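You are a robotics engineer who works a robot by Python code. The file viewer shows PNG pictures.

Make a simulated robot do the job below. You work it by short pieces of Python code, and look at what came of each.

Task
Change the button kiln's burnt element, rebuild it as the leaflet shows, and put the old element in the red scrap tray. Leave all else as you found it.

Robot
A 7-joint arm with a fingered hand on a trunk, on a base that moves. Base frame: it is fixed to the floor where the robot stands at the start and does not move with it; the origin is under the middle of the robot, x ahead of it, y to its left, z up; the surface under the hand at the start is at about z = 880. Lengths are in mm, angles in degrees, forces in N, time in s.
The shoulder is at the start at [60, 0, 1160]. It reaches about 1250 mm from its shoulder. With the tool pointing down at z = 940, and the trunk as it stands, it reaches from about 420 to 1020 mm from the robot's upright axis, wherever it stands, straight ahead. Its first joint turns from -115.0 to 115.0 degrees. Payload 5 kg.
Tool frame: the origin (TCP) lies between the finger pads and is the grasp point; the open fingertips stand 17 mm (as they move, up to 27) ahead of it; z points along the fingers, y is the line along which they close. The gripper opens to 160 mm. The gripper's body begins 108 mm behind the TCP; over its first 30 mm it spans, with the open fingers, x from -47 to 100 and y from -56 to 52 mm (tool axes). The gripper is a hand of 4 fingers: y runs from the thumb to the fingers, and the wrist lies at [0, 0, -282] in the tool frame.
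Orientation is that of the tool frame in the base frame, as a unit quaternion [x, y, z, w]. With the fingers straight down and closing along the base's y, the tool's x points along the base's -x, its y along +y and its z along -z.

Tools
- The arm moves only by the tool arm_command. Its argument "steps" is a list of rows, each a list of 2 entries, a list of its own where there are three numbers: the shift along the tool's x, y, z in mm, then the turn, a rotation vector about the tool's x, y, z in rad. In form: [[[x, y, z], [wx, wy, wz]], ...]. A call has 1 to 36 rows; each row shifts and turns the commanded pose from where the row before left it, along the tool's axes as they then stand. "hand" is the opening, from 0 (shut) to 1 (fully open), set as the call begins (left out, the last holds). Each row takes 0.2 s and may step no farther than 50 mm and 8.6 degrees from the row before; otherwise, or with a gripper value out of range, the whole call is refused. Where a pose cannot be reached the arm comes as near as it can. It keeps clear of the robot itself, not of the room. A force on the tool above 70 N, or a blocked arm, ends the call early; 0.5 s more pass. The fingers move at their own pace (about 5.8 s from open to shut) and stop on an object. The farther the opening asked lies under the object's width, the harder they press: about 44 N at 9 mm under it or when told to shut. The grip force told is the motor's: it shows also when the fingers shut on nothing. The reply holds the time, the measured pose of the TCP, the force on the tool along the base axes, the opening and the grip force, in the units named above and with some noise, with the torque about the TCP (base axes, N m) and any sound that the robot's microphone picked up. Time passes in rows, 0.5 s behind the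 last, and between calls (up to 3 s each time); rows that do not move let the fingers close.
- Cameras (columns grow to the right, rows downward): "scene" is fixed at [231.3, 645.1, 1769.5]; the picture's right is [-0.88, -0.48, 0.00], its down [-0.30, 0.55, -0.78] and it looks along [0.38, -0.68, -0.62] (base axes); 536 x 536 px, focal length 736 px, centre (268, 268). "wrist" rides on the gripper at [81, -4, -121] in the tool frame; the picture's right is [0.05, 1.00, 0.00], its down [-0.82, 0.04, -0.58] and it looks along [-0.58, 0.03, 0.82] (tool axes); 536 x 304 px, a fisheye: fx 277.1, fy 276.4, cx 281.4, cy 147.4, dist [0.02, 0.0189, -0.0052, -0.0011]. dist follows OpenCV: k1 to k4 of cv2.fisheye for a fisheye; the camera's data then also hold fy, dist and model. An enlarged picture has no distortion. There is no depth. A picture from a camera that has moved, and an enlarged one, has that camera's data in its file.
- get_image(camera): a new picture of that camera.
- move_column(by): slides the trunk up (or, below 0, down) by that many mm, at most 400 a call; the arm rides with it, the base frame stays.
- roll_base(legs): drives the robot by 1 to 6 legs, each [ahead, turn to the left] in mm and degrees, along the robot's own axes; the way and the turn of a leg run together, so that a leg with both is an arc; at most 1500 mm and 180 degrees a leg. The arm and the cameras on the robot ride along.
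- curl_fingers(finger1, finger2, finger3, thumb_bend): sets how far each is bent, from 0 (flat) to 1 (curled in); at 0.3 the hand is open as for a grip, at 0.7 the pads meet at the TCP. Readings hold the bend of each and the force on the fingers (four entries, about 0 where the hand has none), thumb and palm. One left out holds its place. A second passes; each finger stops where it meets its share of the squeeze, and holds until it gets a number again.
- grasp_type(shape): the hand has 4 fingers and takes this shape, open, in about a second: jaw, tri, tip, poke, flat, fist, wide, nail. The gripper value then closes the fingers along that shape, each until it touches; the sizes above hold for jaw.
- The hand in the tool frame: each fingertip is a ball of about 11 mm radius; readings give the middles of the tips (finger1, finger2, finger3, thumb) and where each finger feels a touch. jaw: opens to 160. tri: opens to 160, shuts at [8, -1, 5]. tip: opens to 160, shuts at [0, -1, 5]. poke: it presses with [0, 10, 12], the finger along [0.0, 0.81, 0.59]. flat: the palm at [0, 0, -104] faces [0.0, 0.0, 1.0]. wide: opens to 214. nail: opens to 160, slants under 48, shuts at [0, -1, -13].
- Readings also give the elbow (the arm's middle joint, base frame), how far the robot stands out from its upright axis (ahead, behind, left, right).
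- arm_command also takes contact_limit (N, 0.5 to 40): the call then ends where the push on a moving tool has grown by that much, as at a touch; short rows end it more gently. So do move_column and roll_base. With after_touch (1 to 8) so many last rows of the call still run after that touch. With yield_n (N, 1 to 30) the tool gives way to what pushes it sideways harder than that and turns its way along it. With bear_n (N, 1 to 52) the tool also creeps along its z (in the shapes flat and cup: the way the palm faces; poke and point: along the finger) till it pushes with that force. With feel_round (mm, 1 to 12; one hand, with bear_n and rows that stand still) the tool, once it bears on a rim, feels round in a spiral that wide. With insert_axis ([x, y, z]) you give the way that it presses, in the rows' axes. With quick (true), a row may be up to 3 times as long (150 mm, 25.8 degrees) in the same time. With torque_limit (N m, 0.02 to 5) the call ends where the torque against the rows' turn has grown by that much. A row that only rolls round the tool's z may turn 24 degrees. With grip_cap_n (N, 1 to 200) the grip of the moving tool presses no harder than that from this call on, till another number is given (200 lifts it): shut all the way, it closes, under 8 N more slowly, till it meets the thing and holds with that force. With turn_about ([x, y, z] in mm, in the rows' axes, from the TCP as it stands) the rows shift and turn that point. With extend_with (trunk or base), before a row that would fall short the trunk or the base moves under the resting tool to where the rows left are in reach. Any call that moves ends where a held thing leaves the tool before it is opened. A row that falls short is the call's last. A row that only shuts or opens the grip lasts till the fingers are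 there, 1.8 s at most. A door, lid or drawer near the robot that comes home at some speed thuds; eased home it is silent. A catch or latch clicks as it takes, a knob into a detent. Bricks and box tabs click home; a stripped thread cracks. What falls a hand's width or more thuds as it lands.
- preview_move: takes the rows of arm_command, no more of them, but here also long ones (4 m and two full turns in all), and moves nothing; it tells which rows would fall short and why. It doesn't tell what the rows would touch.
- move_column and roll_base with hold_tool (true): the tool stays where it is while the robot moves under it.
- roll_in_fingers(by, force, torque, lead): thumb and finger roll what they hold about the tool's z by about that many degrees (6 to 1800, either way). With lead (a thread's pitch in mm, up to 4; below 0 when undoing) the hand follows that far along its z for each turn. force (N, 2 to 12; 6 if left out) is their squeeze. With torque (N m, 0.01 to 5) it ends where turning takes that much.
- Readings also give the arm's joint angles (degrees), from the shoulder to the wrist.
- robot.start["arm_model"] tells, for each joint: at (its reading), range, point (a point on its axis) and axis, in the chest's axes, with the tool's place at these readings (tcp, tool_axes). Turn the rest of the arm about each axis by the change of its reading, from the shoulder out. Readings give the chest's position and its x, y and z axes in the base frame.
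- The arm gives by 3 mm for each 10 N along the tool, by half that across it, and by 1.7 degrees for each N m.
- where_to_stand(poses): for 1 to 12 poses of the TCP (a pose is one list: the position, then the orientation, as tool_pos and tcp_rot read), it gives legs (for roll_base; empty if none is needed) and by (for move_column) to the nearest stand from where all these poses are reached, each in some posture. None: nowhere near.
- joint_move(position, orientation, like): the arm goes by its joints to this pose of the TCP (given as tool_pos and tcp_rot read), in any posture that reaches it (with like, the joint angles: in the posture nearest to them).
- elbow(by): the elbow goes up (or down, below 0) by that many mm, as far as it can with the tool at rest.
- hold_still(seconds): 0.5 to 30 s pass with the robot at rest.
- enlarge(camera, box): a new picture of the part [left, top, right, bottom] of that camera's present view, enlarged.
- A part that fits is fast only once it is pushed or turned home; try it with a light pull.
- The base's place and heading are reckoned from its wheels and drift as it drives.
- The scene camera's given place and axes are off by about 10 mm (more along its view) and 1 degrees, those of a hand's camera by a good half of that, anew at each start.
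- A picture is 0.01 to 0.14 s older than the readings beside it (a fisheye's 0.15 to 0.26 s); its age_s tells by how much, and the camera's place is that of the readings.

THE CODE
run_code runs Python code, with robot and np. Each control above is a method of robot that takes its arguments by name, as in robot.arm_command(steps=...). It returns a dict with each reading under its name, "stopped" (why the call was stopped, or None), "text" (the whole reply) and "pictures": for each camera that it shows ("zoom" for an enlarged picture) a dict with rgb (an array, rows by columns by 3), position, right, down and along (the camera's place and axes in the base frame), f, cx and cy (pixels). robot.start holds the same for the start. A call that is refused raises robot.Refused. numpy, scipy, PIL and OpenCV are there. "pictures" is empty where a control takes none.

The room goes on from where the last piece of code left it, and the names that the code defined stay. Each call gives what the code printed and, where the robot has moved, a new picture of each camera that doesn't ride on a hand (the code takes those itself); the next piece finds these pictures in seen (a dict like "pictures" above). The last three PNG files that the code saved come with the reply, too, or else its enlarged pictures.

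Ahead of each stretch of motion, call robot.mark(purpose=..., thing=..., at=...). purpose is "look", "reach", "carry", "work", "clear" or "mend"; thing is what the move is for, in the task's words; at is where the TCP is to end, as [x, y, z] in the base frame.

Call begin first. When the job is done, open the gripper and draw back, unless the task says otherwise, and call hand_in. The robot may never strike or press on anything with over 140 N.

Request:
begin()

```text
The code runs in /workdir/runs/start0.
t: 0.0
tool_pos: [517.3, -372.8, 1097.5]
tcp_rot: [0.0, 1.0, 0.0, -0.001]
contact_force: [-0.1, -0.1, 0.8]
wrist_torque: [0.01, 0.01, -0.01]
grip_width: 160.3
grasp_force: 0.1
shape: jaw
bend: [0.3, 0.3, 0.3, 0.3]
finger forces: [0.0, 0.0, 0.1, 0.0, 0.1, 0.0]
fingertips: [[29.8, 89.7, 7.2], [-0.4, 89.6, 7.0], [-29.9, 89.2, 7.1], [0.5, -91.6, 3.6]]
joint angles: [61.9, 19.9, 27.3, 108.8, -11.1, 53.9, -119.3]
elbow: [176.2, -171.4, 1615.1]
trunk travel left (down, up): [-515.0, 475.0]
robot x, y, heading: [-0.9, -2.1, -0.3]
stands out: [584.0, 310.0, 350.0, 482.0]
chest position: [-0.0, 0.7, 1159.4]
chest axes: [[1.0, 0.0, 0.0], [0.0, 1.0, 0.0001], [0.0, -0.0001, 1.0]]
at 0 s; pictures: scene
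```

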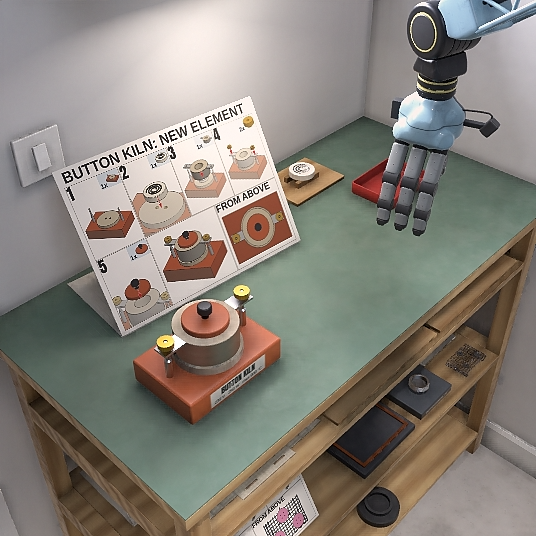

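```python
from PIL import Image
import json
def save(p,name,scale=1):
    im=Image.fromarray(np.asarray(p['rgb']).astype(np.uint8))
    if scale!=1: im=im.resize((int(im.width*scale),int(im.height*scale)),Image.LANCZOS)
    im.save(name)
print(robot.start.keys())
print(robot.start['arm_model'])
for k,v in robot.start['pictures']['scene'].items():
    if k!='rgb': print(k,v)
a=robot.enlarge(camera='scene',box=[50,90,310,350]); save(a['pictures']['zoom'],'leaf.png',2)
print(a['pictures']['zoom']['rgb'].shape)
a=robot.enlarge(camera='scene',box=[120,265,290,435]); save(a['pictures']['zoom'],'kiln.png',2)
a=robot.enlarge(camera='scene',box=[270,120,420,270]); save(a['pictures']['zoom'],'new.png',2)
```

```text
dict_keys(['stopped', 'text', 't', 'tool_pos', 'tcp_rot', 'contact_force', 'wrist_torque', 'grip_width', 'grasp_force', 'shape', 'bend', 'finger forces', 'fingertips', 'joint angles', 'elbow', 'trunk travel left (down, up)', 'robot x, y, heading', 'stands out', 'chest position', 'chest axes', 'pictures', 'arm_model'])
{'at': [61.87, 19.94, 27.35, 108.78, -11.14, 53.87, -119.32], 'range': [[-112.0, 112.0], [-18.0, 155.0], [-147.0, 147.0], [2.0, 147.0], [-164.0, 164.0], [-115.0, 115.0], [-172.0, 172.0]], 'point': [[59.9, 0.1, -99.9], [59.9, 0.1, 0.1], [84.0, -44.9, 140.9], [174.7, -172.5, 456.3], [296.3, -250.3, 403.6], [517.0, -374.2, 219.0], [517.1, -374.1, 149.0]], 'axis': [[0.0, -0.0001, -1.0], [0.8819, 0.4714, 0.0], [0.1607, -0.3007, 0.9401], [0.5797, 0.7996, 0.1566], [0.7046, -0.3954, -0.5893], [0.4897, 0.8719, 0.0005], [0.0005, 0.0003, -1.0]], 'slides': [False, False, False, False, False, False, False], 'tcp': [517.2, -374.1, -62.8], 'tool_axes': [[-1.0, 0.0001, -0.0005], [0.0001, 1.0, 0.0003], [0.0005, 0.0003, -1.0]]}
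position [ 231.3  645.1 1769.5]
right [-0.8764 -0.4816  0.    ]
down [-0.3008  0.5473 -0.781 ]
along [ 0.3761 -0.6845 -0.6245]
f 736.3
cx 268.0
cy 268.0
age_s 0.047
(536, 536, 3)
at 0 s; pictures: leaf.png, kiln.png, new.png
```

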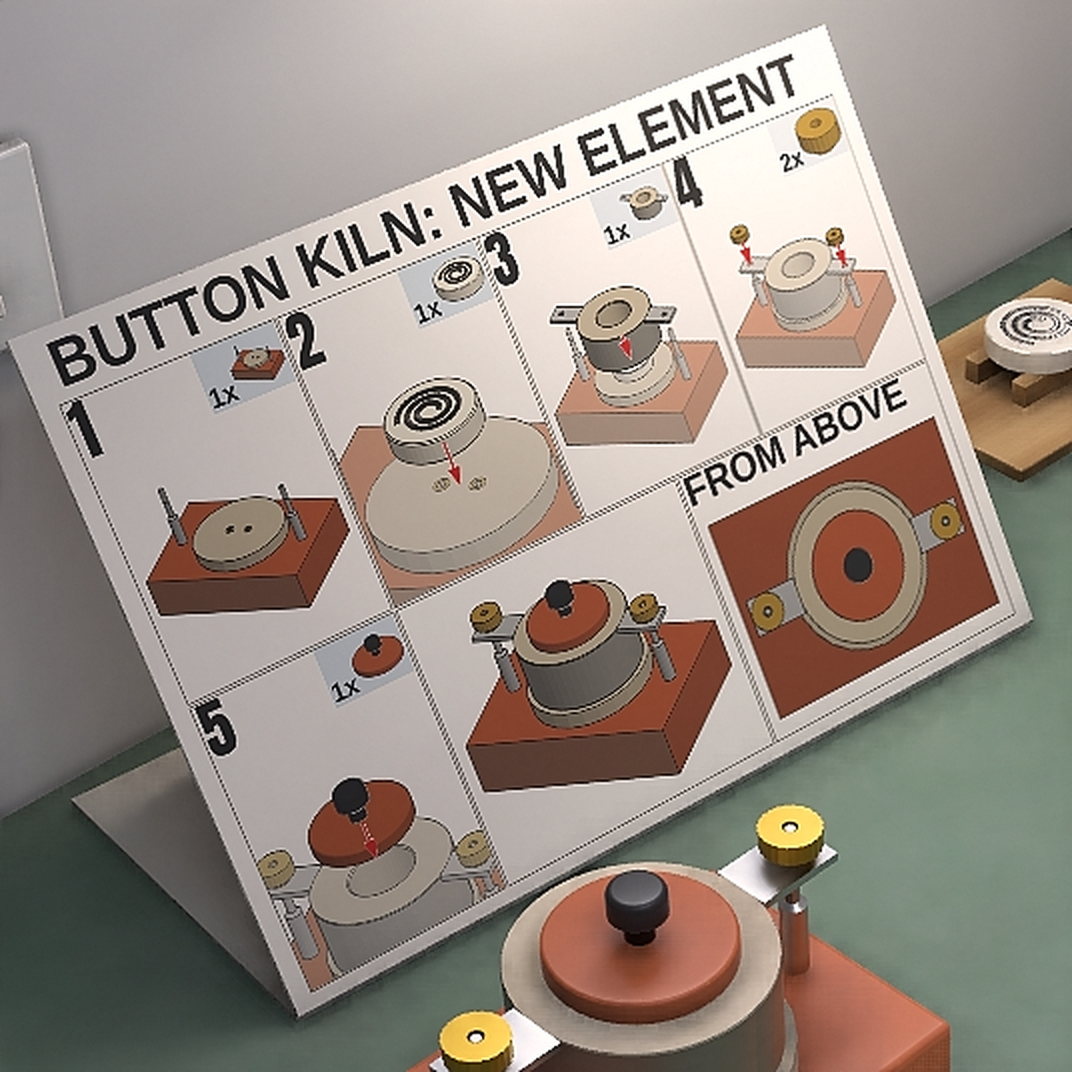

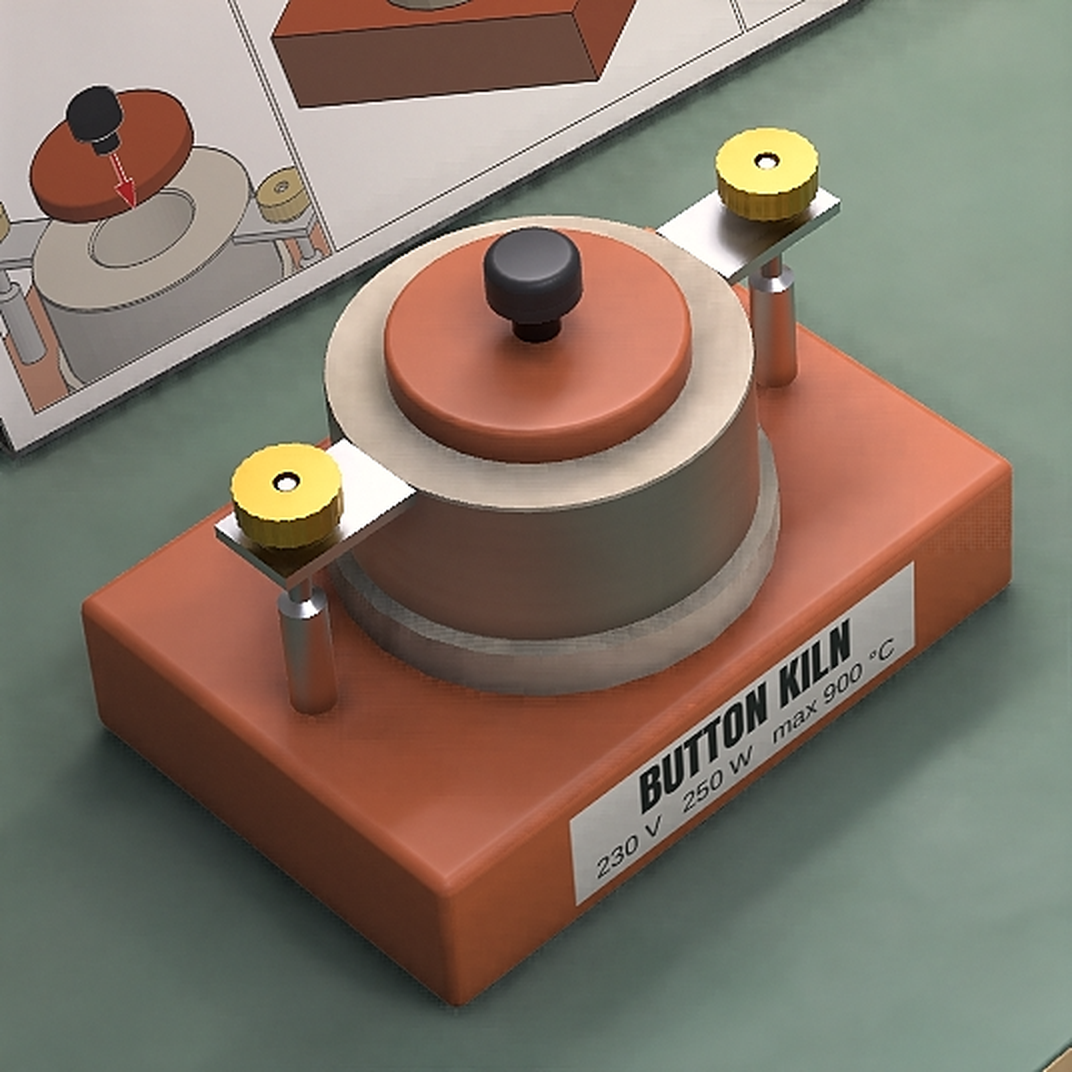

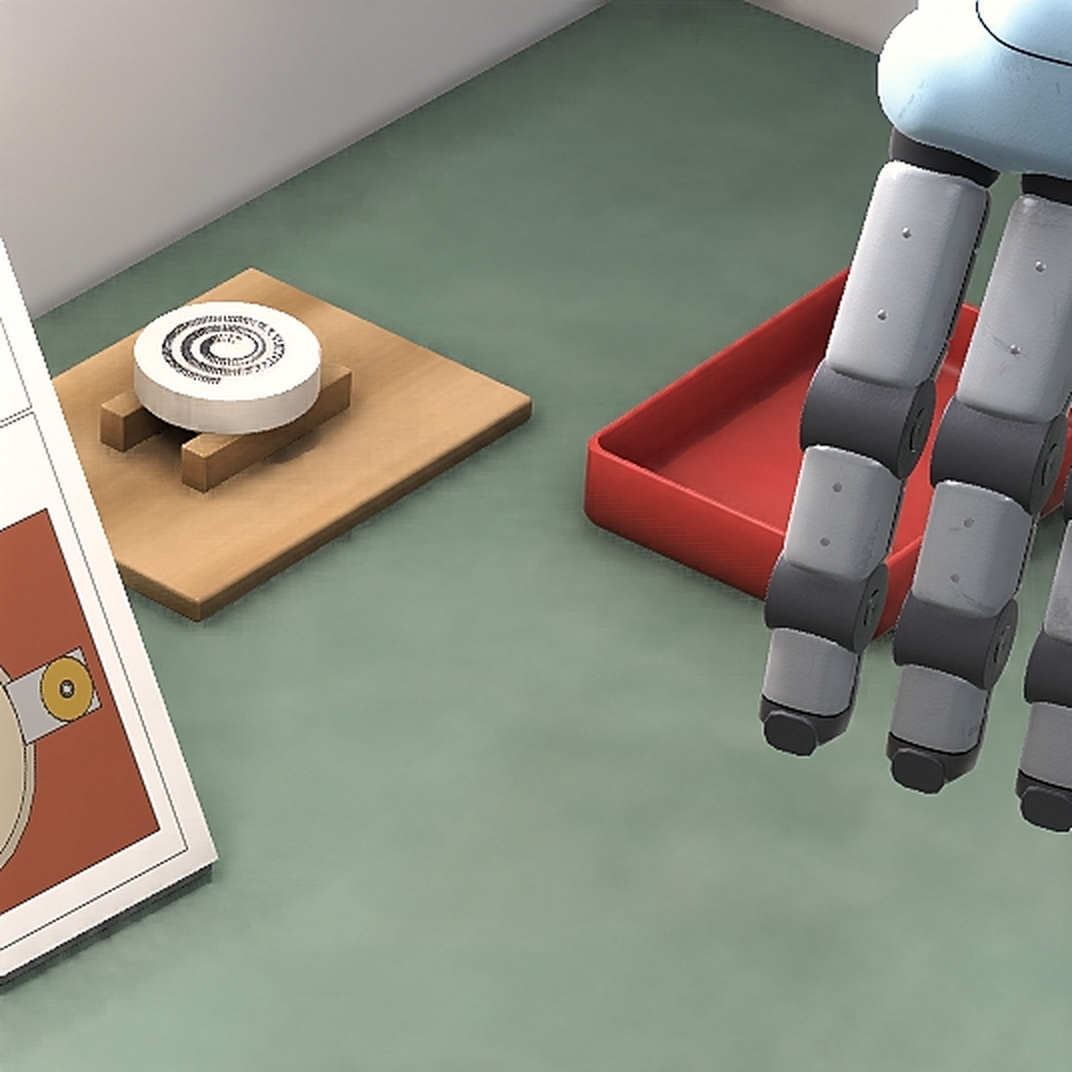

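```python
def zoom(cam,box,name,scale=2):
    a=robot.enlarge(camera=cam,box=box); p=a['pictures']['zoom']; save(p,name,scale); return p
z1=zoom('scene',[115,145,205,235],'l2.png')
z2=zoom('scene',[170,110,275,215],'l3.png')
w=robot.get_image(camera='wrist'); w0=w['pictures']['wrist']; save(w0,'w0.png',2)
print({k:v for k,v in w0.items() if k!='rgb'})
print({k:v for k,v in z1.items() if k!='rgb'})
```

```text
{'position': array([ 434.6, -378.9, 1217.3]), 'right': array([-5.010e-02,  9.988e-01,  7.000e-04]), 'down': array([0.8137, 0.0404, 0.5798]), 'along': array([ 0.5791,  0.0296, -0.8147]), 'f': 277.1, 'cx': 281.4, 'cy': 147.4, 'fy': 276.4, 'dist': array([ 0.02  ,  0.0189, -0.0052, -0.0011]), 'model': 'fisheye', 'age_s': 0.215}
{'position': array([ 231.3,  645.1, 1769.5]), 'right': array([-0.8764, -0.4816,  0.    ]), 'down': array([-0.3008,  0.5473, -0.781 ]), 'along': array([ 0.3761, -0.6845, -0.6245]), 'f': 4385.2, 'cx': 911.2, 'cy': 732.5, 'age_s': 0.047}
at 0 s; pictures: l2.png, l3.png, w0.png
```

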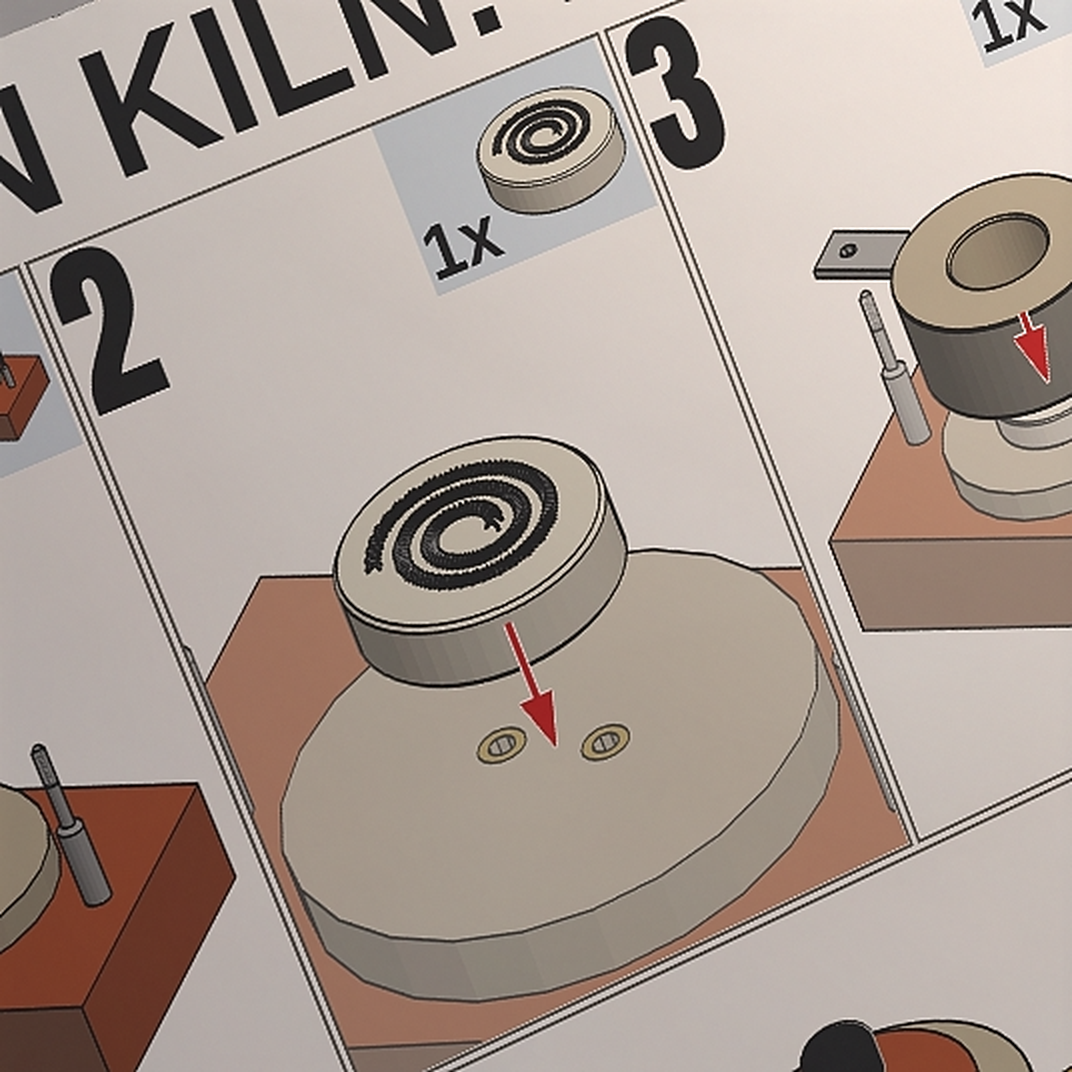

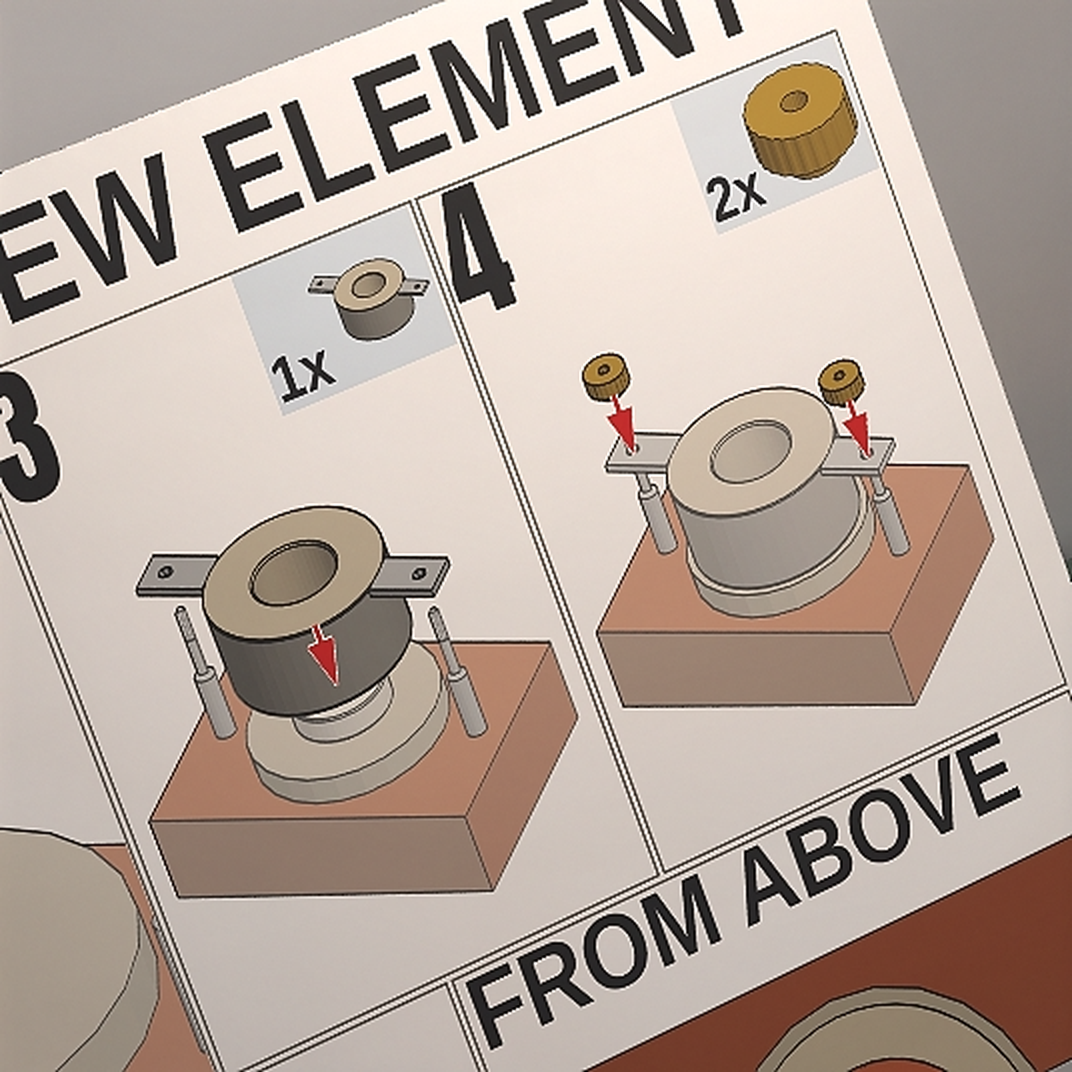

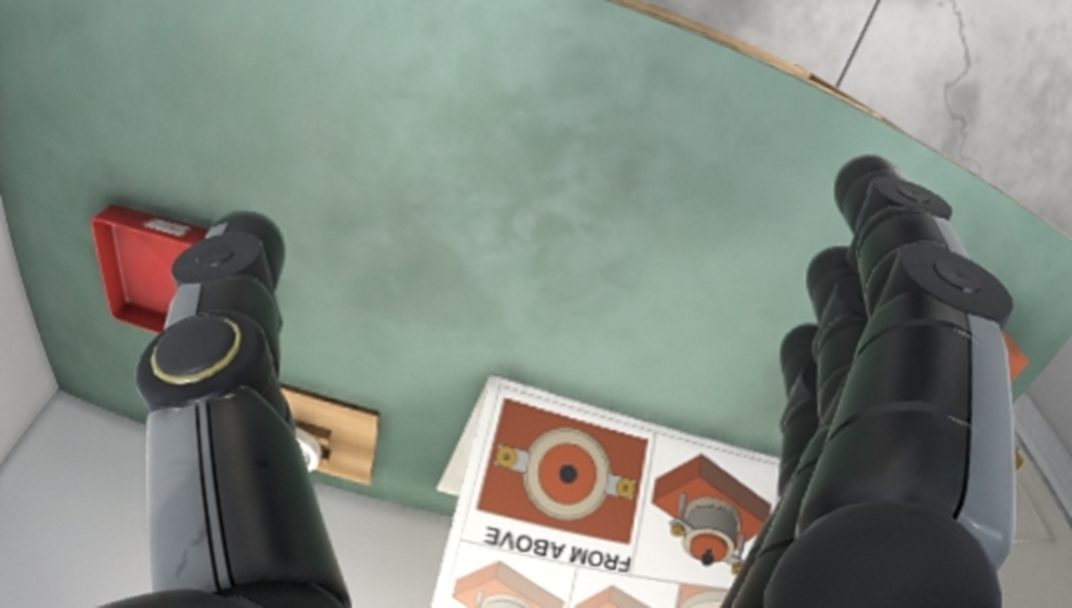

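```python
import cv2
from scipy.spatial.transform import Rotation as R
from scipy.optimize import least_squares
np.set_printoptions(precision=2,suppress=True,linewidth=150)
def ray(p,u,v):
    if p.get('model')=='fisheye':
        K=np.array([[p['f'],0,p['cx']],[0,p['fy'],p['cy']],[0,0,1.]])
        x,y=cv2.fisheye.undistortPoints(np.array([[[u,v]]],float),K,np.array(p['dist'],float))[0,0]
    else:
        x=(u-p['cx'])/p['f']; y=(v-p['cy'])/p.get('fy',p['f'])
    d=np.array(p['right'])*x+np.array(p['down'])*y+np.array(p['along'])
    return np.array(p['position'],float),d/np.linalg.norm(d)
def onz(p,u,v,z):
    o,d=ray(p,u,v); return o+d*(z-o[2])/d[2]
def proj(p,X):
    X=np.atleast_2d(X)-np.array(p['position'])
    c=np.stack([X@np.array(p['right']),X@np.array(p['down']),X@np.array(p['along'])],1)
    if p.get('model')=='fisheye':
        r=np.hypot(c[:,0],c[:,1]); th=np.arctan2(r,c[:,2]); k=p['dist']
        td=th*(1+k[0]*th**2+k[1]*th**4+k[2]*th**6+k[3]*th**8)
        return np.stack([p['cx']+p['f']*td*c[:,0]/r,p['cy']+p['fy']*td*c[:,1]/r],1)
    return np.stack([p['cx']+p['f']*c[:,0]/c[:,2],p['cy']+p.get('fy',p['f'])*c[:,1]/c[:,2]],1)
def vert(p,u,v,xy):
    o,d=ray(p,u,v); t=((np.array(xy[:2])-o[:2])@d[:2])/(d[:2]@d[:2]); return o+t*d
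zk=zoom('scene',[120,265,290,435],'kiln.png')
zn=zoom('scene',[270,120,420,270],'new.png')
B=[onz(zk,u/2,v/2,880) for u,v in [(457,1007),(1012,587),(101,724)]]
print(B, np.linalg.norm(B[1]-B[0]),np.linalg.norm(B[2]-B[0]))
for b,(u,v) in zip(B,[(447,890),(1014,462),(81,605)]): print(vert(zk,u/2,v/2,b))
print('ang',np.degrees(np.arctan2(*(B[1]-B[0])[1::-1])),np.degrees(np.arctan2(*(B[2]-B[0])[1::-1])))
c=(B[1]+B[2])/2;print('c',c)
for n,(u,v) in dict(knobtop=(532,257),lidtop=(538,330),chamtop=(539,362)).items(): print(n,vert(zk,u/2,v/2,c))
for z in (915,920):
  P=[onz(zk,312/2,700/2,z),onz(zk,775/2,376/2,z)]
  print(P,np.linalg.norm(P[0]-P[1]))
  print(vert(zk,287/2,482/2,P[0]),vert(zk,767/2,160/2,P[1]))
s=robot.start['pictures']['scene']
for n,(u,v) in dict(t1=(187,523),t2=(535,213),t3=(364,116),t4=(0,316),t5=(0,348),l1=(122,337),l2=(300,243),l3=(67,284)).items(): print(n,onz(s,u,v,880))
for n,(u,v) in dict(b1=(200,622),b2=(532,420),tr1=(587,520),tr2=(880,640)).items(): print(n,onz(zn,u/2,v/2,880))
print(onz(zn,228/2,350/2,915))
```

```text
[array([683.51,  61.63, 880.  ]), array([ 632.08, -127.89,  880.  ]), array([814.86,  28.52, 880.  ])] 196.37084345421707 135.45723995815732
[683.23  61.41 922.63]
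[ 632.06 -127.9   926.1 ]
[814.97  28.62 923.73]
ang -105.18282561432358 -14.146690627884887
c [723.47 -49.68 880.  ]
knobtop [ 724.13  -49.22 1019.06]
lidtop [723.98 -49.32 995.02]
chamtop [724.24 -49.14 984.32]
[array([750.71,  20.97, 915.  ]), array([ 709.18, -136.33,  915.  ])] 162.6959874339824
[750.46  20.76 990.47] [ 709.56 -136.09  991.22]
[array([747.67,  24.63, 920.  ]), array([ 706.38, -131.76,  920.  ])] 161.74399218861086
[747.42  24.42 995.02] [ 706.76 -131.52  995.77]
t1 [597.38 205.83 880.  ]
t2 [ 358.19 -768.93  880.  ]
t3 [  853.26 -1006.66   880.  ]
t4 [1120.89   21.48  880.  ]
t5 [1061.93   81.15  880.  ]
l1 [896.42 -40.45 880.  ]
l2 [ 749.28 -431.87  880.  ]
l3 [1075.51 -105.27  880.  ]
b1 [ 811.79 -545.67  880.  ]
b2 [ 771.19 -699.33  880.  ]
tr1 [ 732.18 -653.93  880.  ]
tr2 [ 628.31 -635.47  880.  ]
[ 850.19 -638.47  915.  ]
at 0 s; pictures: kiln.png, new.png
```

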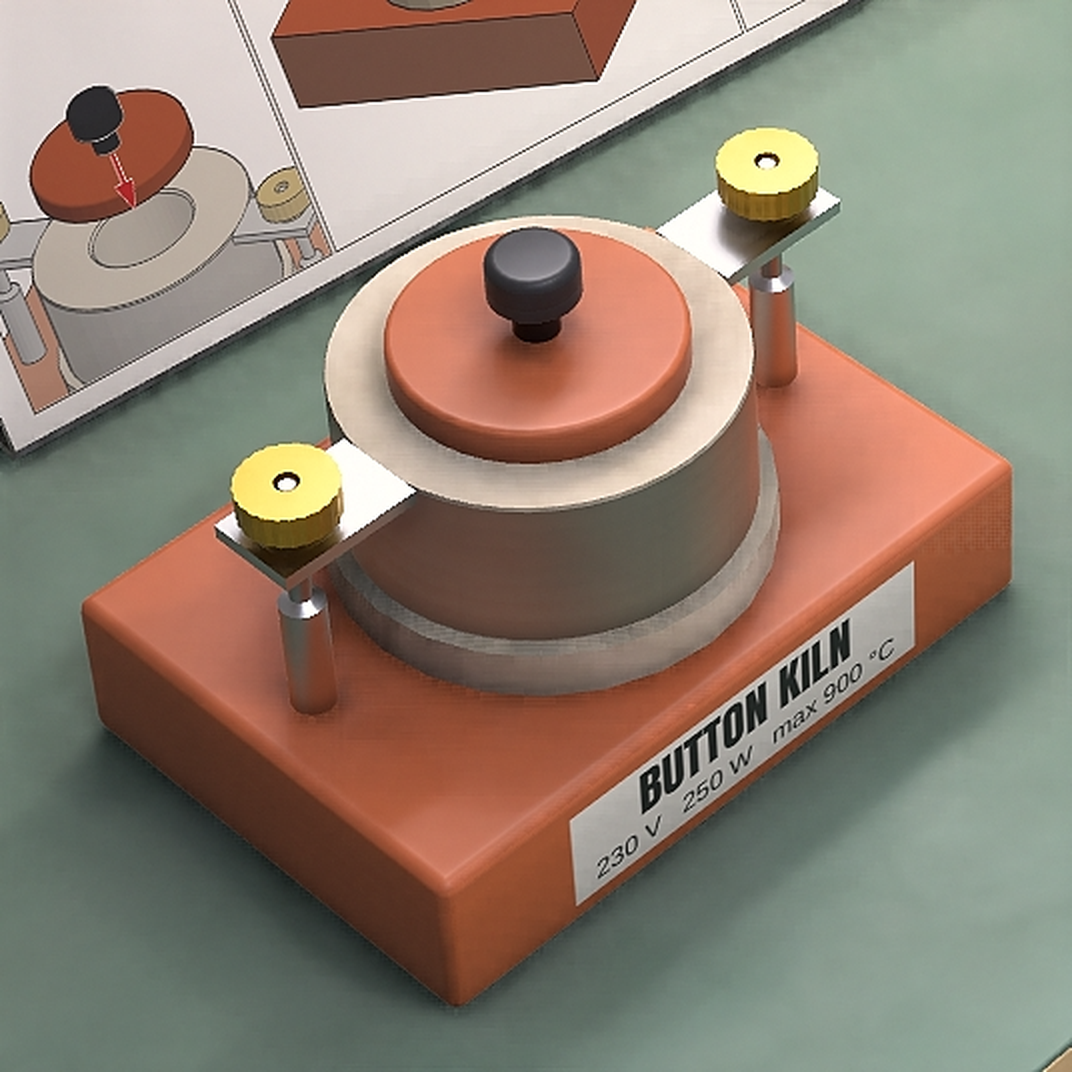

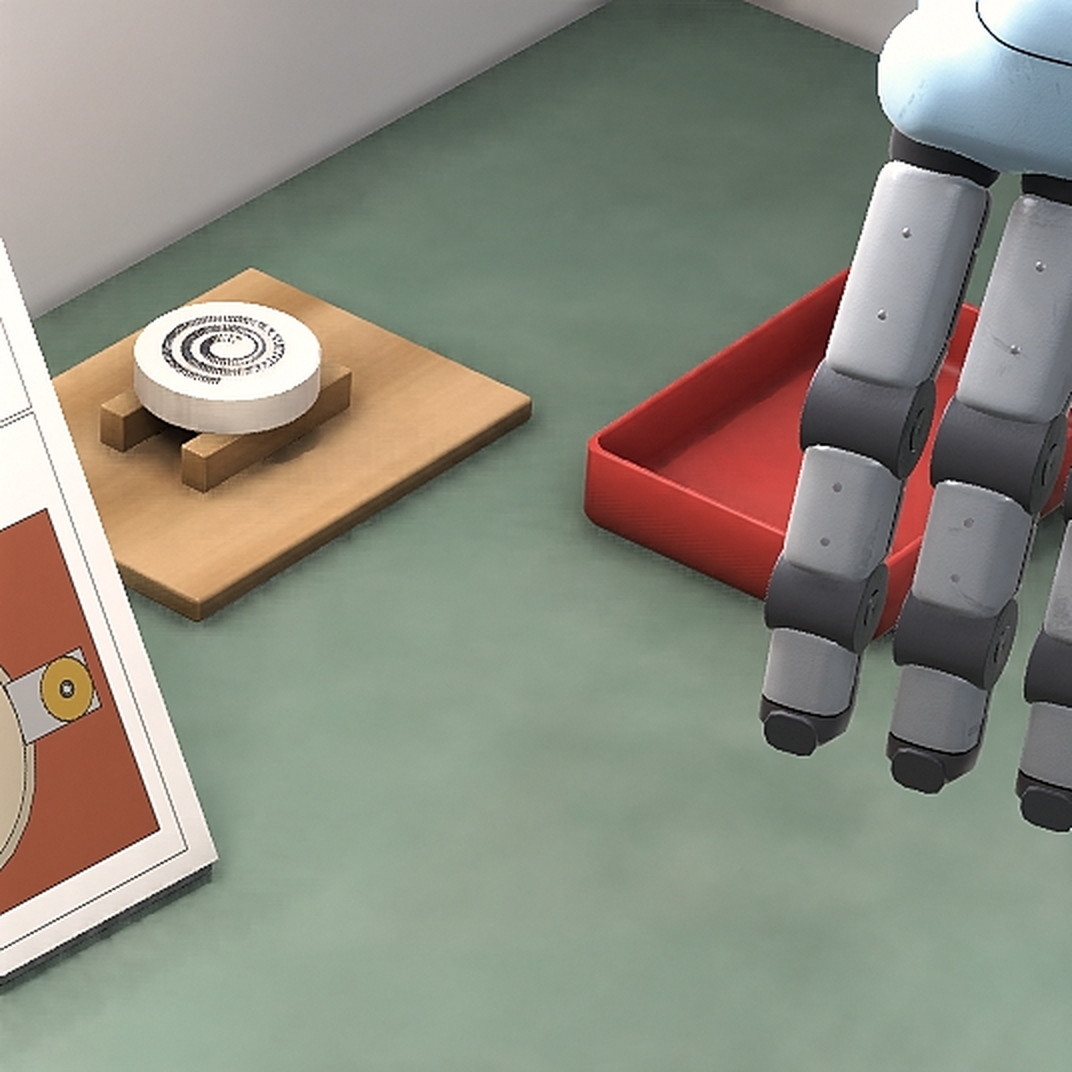

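```python
R0=R.from_quat([0,1,0,0])
def ori(yaw): return R.from_euler('z',yaw,degrees=True)*R0
q=list(ori(-104.5).as_quat())
poses=[[724,-49,1100]+q,[724,-49,940]+q,[744,28,990]+q,[850,-638,905]+q,[850,-638,1030]+q,[875,-660,905]+q,[875,-660,1030]+q,[665,-715,900]+q,[600,-300,890]+q]
r=robot.where_to_stand(poses=poses);print(r['text'])
z=zoom('scene',[275,145,335,205],'ne.png')
z2=zoom('scene',[330,250,536,536],'sh.png')
```

```text
legs: [[0.0, -45.0], [212.1, 0.0], [0.0, 45.0]]
by: 0.0
at 0 s; pictures: scene, ne.png, sh.png
```

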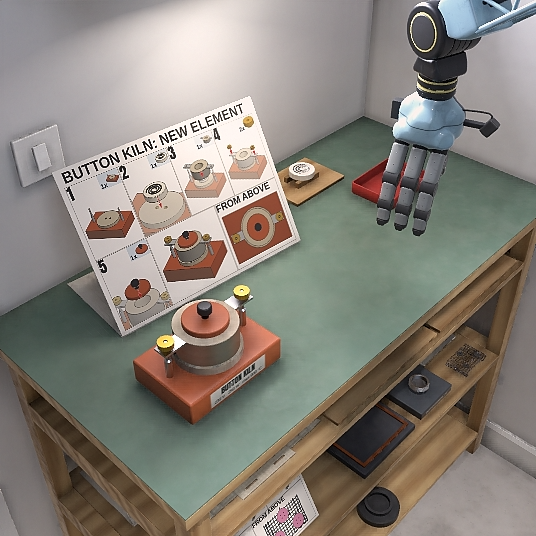

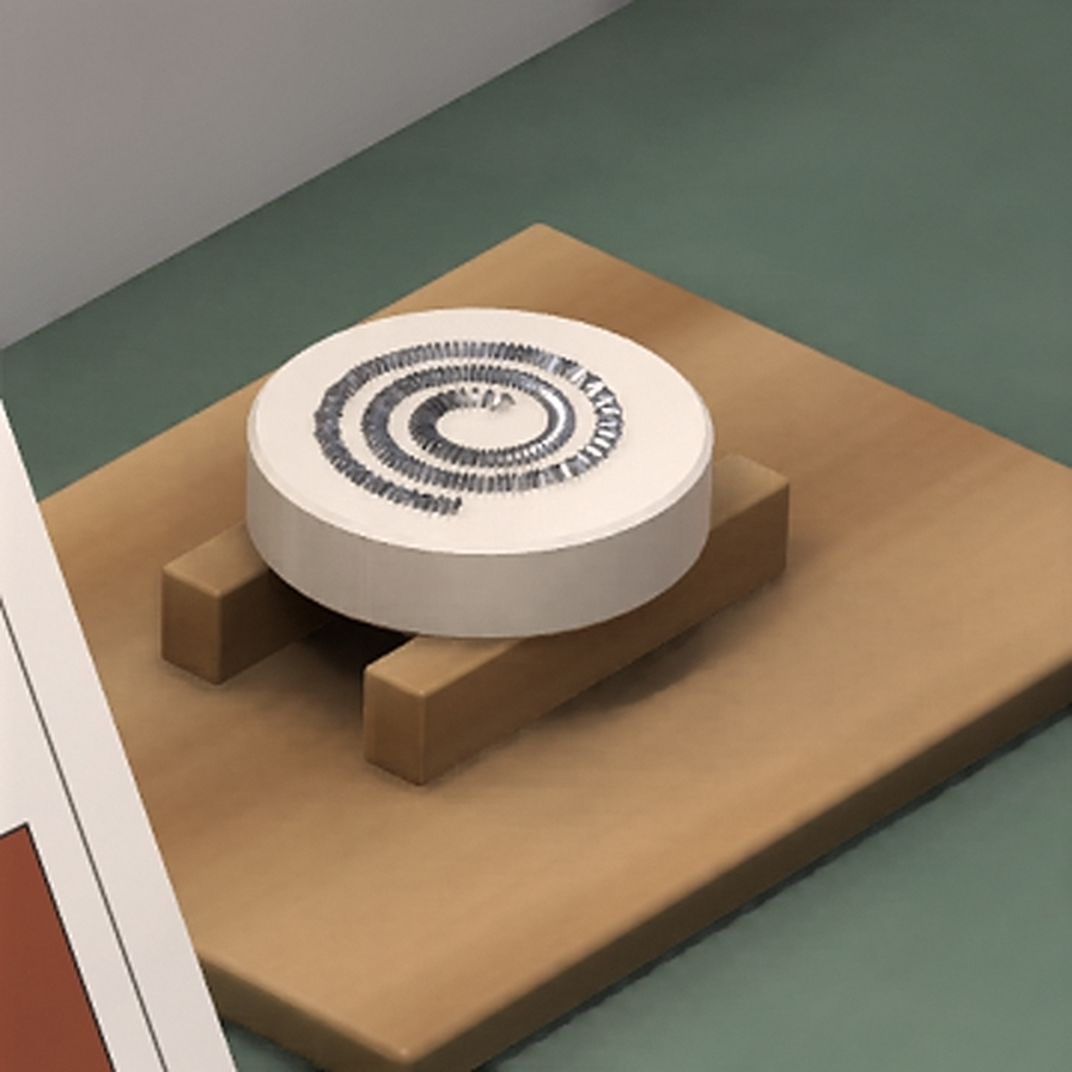

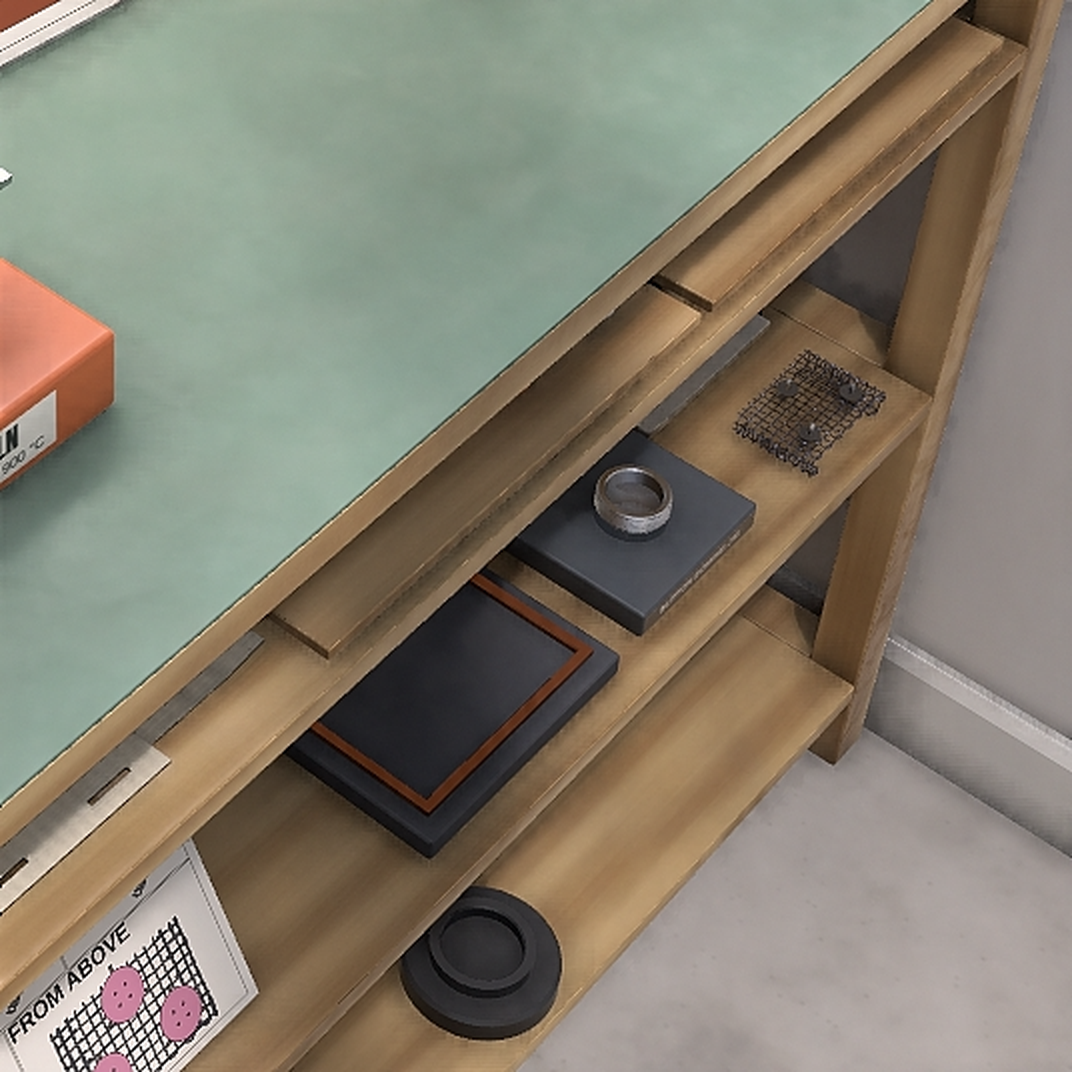

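```python
def show(r):
    print(r['text'])
robot.mark(purpose='reach',thing='kiln lid',at=[724,-49,1010])
r=robot.roll_base(legs=[[130,-20]],hold_tool=True); show(r); print(r['pictures'].keys())
last=r
```

```text
t: 3.7
tool_pos: [521.0, -372.5, 1096.2]
tcp_rot: [-0.001, 1.0, -0.001, -0.001]
contact_force: [0.1, -0.1, -1.2]
wrist_torque: [-0.02, -0.02, 0.02]
grip_width: 160.3
grasp_force: 0.1
shape: jaw
bend: [0.3, 0.3, 0.3, 0.3]
finger forces: [0.0, 0.0, 0.1, 0.0, 0.0, 0.1]
fingertips: [[29.8, 89.7, 7.2], [-0.4, 89.6, 7.0], [-30.9, 90.4, 6.1], [0.5, -91.6, 3.6]]
joint angles: [57.7, 7.3, 35.2, 125.4, -5.8, 48.6, -129.0]
elbow: [229.7, -131.8, 1650.3]
trunk travel left (down, up): [-515.0, 475.0]
robot x, y, heading: [129.1, -21.1, -20.0]
stands out: [552.0, 310.0, 350.0, 350.0]
chest position: [129.3, -22.8, 1159.8]
chest axes: [[0.9402, -0.3406, -0.0003], [0.3406, 0.9402, 0.0001], [0.0003, -0.0002, 1.0]]
dict_keys([])
at 4 s; pictures: scene
```

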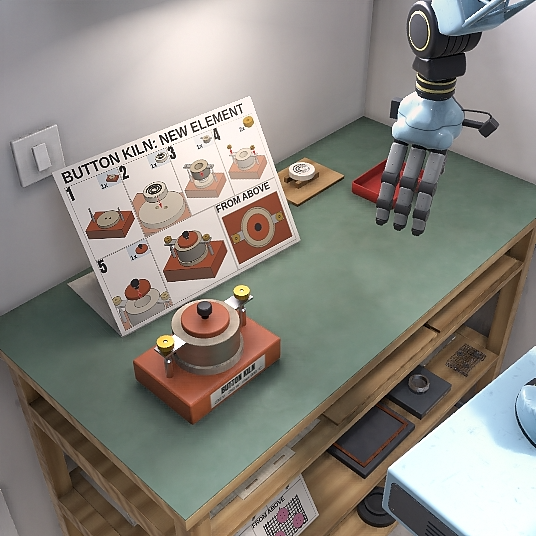

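```python
from scipy.spatial.transform import Slerp
from scipy.ndimage import gaussian_filter1d
def pose(r): return np.array(r['tool_pos'],float),R.from_quat(r['tcp_rot'])
def yawof(Rm):
    e=(Rm*R0.inv()).as_euler('ZYX',degrees=True); return e
def meas(n=6):
    rs=[robot.get_image(camera='wrist') for _ in range(n)]
    return rs
r=robot.get_image(camera='wrist'); print(r['text'])
def rows_from(P,Rs,p0,Ra):
    rows=[]
    for p,Rb in zip(P,Rs):
        rows.append([[float(x) for x in Ra.inv().apply(np.array(p)-p0)],[float(x) for x in (Ra.inv()*Rb).as_rotvec()]])
        p0,Ra=np.array(p,float),Rb
    return rows
p0,Ra=pose(last)
pts=[[724,-49,1100],[724,-49,940],[724,-49,1060],[665,-715,960],[860,-650,1000],[860,-650,905],[600,-300,890]]
print(robot.preview_move(steps=rows_from(pts,[ori(-104.5)]*len(pts),p0,Ra))['text'])
w1=r['pictures']['wrist']; save(w1,'w1.png',2)
zh=zoom('scene',[365,160,455,250],'h.png')
print(proj(zh,p0+Ra.apply(np.array(last['fingertips'])))*2)
print(proj(w1,p0+Ra.apply(np.array(last['fingertips'])))*2)
```

```text
taken
every row is in reach
fingertips at the last pose, as now bent (base frame): [[694.0, -294.0, 884.0], [686.0, -323.0, 884.0], [679.0, -353.0, 885.0], [510.0, -278.0, 887.0]]
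[[505.68 874.09]
 [291.24 808.95]
 [ 76.7  743.58]
 [751.2  161.14]]
[[889.18 200.63]
 [857.03 288.35]
 [828.99 363.98]
 [254.92 265.75]]
at 4 s; pictures: scene, w1.png, h.png
```

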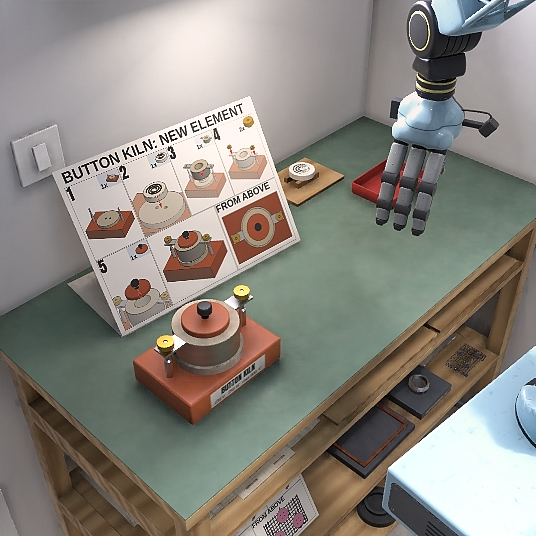

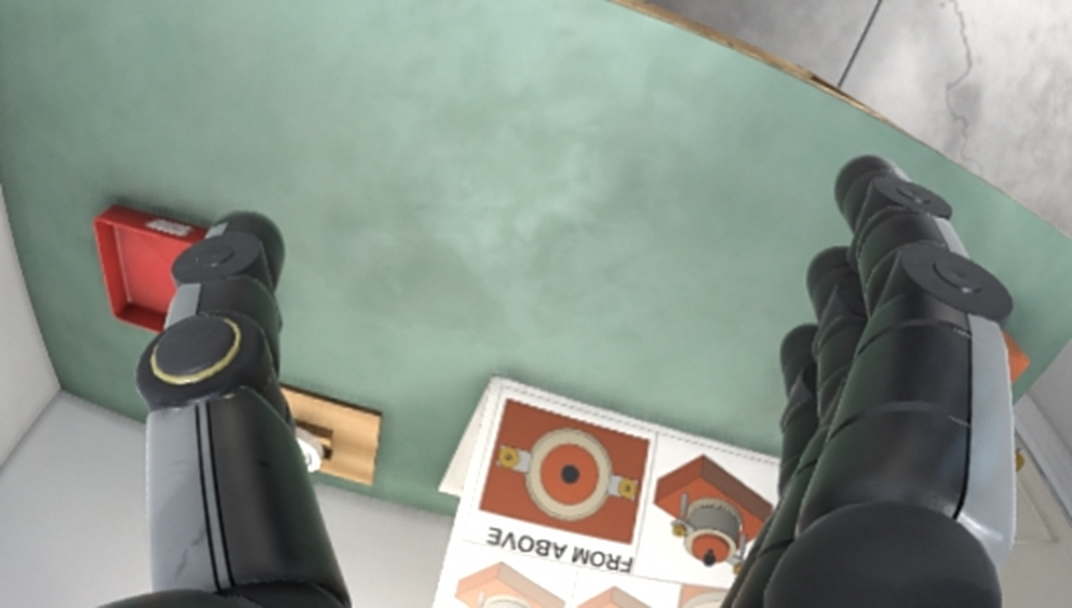

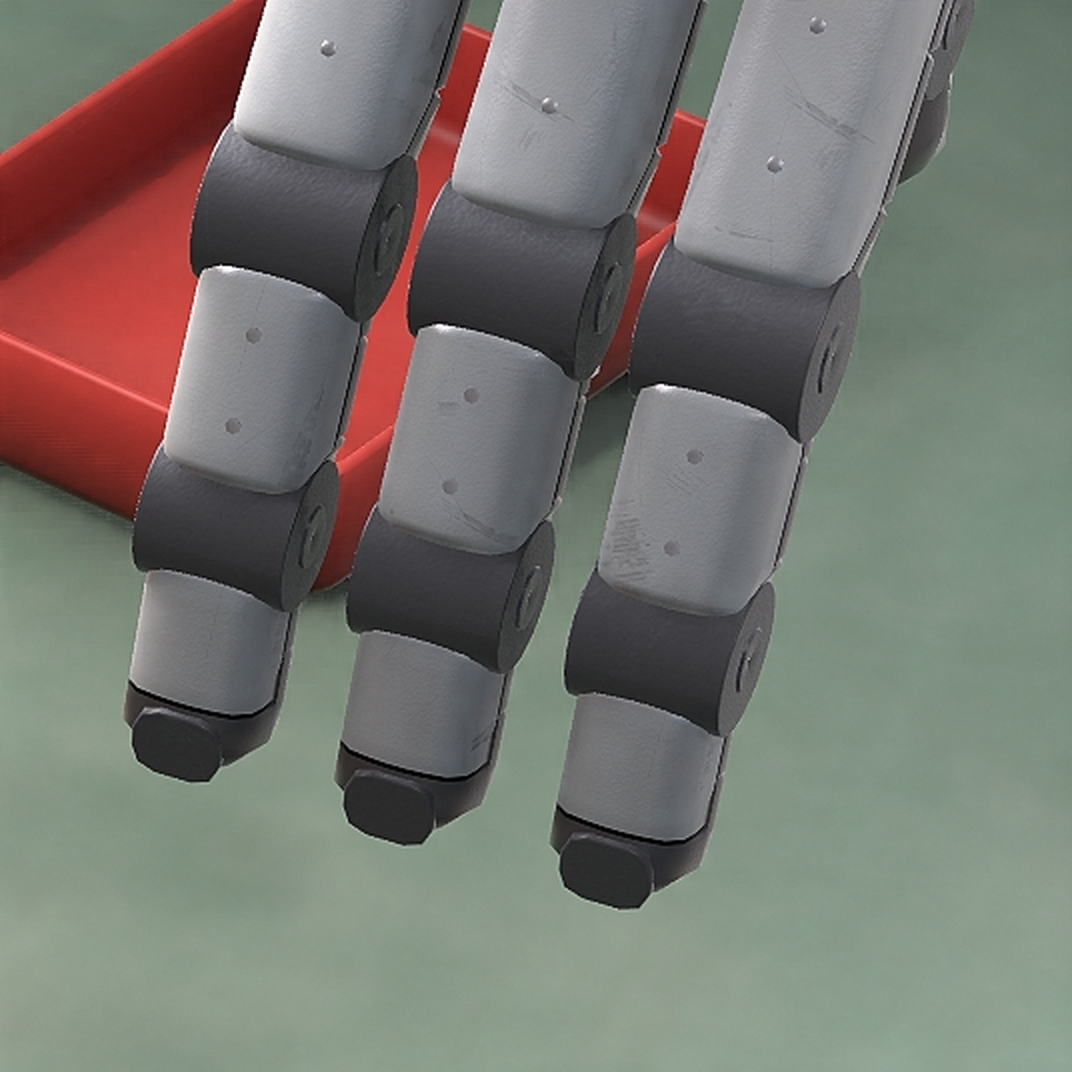

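```python
log=[]
def brief(r):
    p,Rm=pose(r)
    print('t',r['t'],'pos',p,'ypr',yawof(Rm),'F',r['contact_force'],'T',r['wrist_torque'],'w',r['grip_width'],'gf',r['grasp_force'],'stop',r['stopped'])
    known=('t:','tool_pos','tcp_rot','contact_force','wrist_torque','grip_width','grasp_force','shape','bend','joint angles','elbow','trunk','robot x','stands','chest')
    for l in r['text'].split('\n'):
        if not l.startswith(known): print('   ',l)
def cmd(rows,**kw):
    global last
    last=robot.arm_command(steps=rows,**kw); log.append(last); brief(last); return last
def plan(wps,speed=200,rspeed=38,start=None,round_=15,nmin=1,ease=2.0):
    # wps: list of (pos, yaw or Rotation)
    p0,Ra=start if start is not None else pose(last)
    P=[p0]+[np.array(w[0],float) for w in wps]
    Rs=[Ra]+[w[1] if isinstance(w[1],R) else ori(w[1]) for w in wps]
    T=[0]
    for i in range(1,len(P)):
        sp=wps[i-1][2] if len(wps[i-1])>2 else speed
        T.append(T[-1]+max(np.linalg.norm(P[i]-P[i-1])/sp,np.degrees((Rs[i-1].inv()*Rs[i]).magnitude())/rspeed,1e-3))
    T=np.array(T); P=np.array(P)
    w=0.2*ease
    n=max(nmin,int(np.ceil((T[-1]+w)/0.2)))
    sl=Slerp(T,R.concatenate(Rs))
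    outP=[];outR=[]
    for t in np.linspace(0,T[-1]+w,n+1)[1:]:
        ts=np.clip(np.linspace(t-w,t,21),0,T[-1])
        outP.append(np.array([np.interp(ts,T,P[:,k]).mean() for k in range(3)]))
        outR.append(sl(ts).mean())
    return rows_from(outP,outR,p0,Ra)
def go(wps,speed=200,rspeed=38,start=None,nmin=1,ease=2.0,tail=0,**kw):
    rows=plan(wps,speed,rspeed,start,nmin=nmin,ease=ease)+[[[0,0,0],[0,0,0]]]*tail
    assert len(rows)<=36,len(rows)
    return cmd(rows,**kw)
Z=[[0,0,0],[0,0,0]]
views={}
def wr(name,scale=2):
    p=robot.get_image(camera='wrist')['pictures']['wrist']; p['tool']=pose(last); p['tips']=np.array(last['fingertips']); views[name]=p; save(p,name+'.png',scale); return p
w1['tool']=pose(last); w1['tips']=np.array(last['fingertips']); views['w1']=w1
e1=zoom('wrist',[200,170,400,304],'e1.png'); e1['tool']=pose(last)
print({k:v for k,v in e1.items() if k!='rgb'},e1['rgb'].shape)
robot.mark(purpose='reach',thing='kiln lid',at=[737,-36,1015])
last=robot.grasp_type(shape='tip'); brief(last)
go([([725,-55,1125],-104.5)],hand=0.5)
print(last['pictures'].keys(), last['joint angles'])
wr('w2')
```

```text
{'position': array([ 438. , -377.8, 1217.3]), 'right': array([-0.05,  1.  , -0.  ]), 'down': array([0.81, 0.05, 0.58]), 'along': array([ 0.58,  0.03, -0.82]), 'f': 634.3, 'cx': 213.3, 'cy': 28.3, 'age_s': 0.22, 'tool': (array([ 521. , -372.5, 1096.2]), Rotation.from_matrix(array([[-1., -0., -0.],
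                            [-0.,  1., -0.],
                            [ 0., -0., -1.]])))} (536, 536, 3)
t 4.6 pos [ 520.8 -372.2 1096.4] ypr [ 0.11  0.11 -0.11] F [0.0, -0.4, -0.2] T [0.0, 0.0, 0.02] w 160.3 gf 0.0 stop None
    finger forces: [0.0, 0.0, 0.1, 0.0, 0.0, 0.1]
    fingertips: [[29.9, 121.2, -11.6], [-0.4, 89.6, 7.0], [-30.7, 121.4, -13.0], [0.0, -92.2, 4.1]]
t 8.3 pos [ 723.6  -56.5 1125.4] ypr [-104.79   -0.32    0.04] F [0.1, -0.1, 0.4] T [-0.04, 0.0, 0.01] w 79.7 gf 0.0 stop None
    finger forces: [0.0, 0.0, 0.0, 0.0, 0.0, 0.0]
    fingertips: [[30.3, 124.4, -15.5], [-0.4, 49.9, 5.4], [-30.3, 125.1, -14.6], [-0.4, -52.4, 4.1]]
    joints allow a turn about the tool's z of: [160.0, -250.0]
dict_keys([]) [14.9, 13.9, 38.3, 114.5, -10.9, 55.1, 23.8]
at 8 s; pictures: scene, e1.png, w2.png
```

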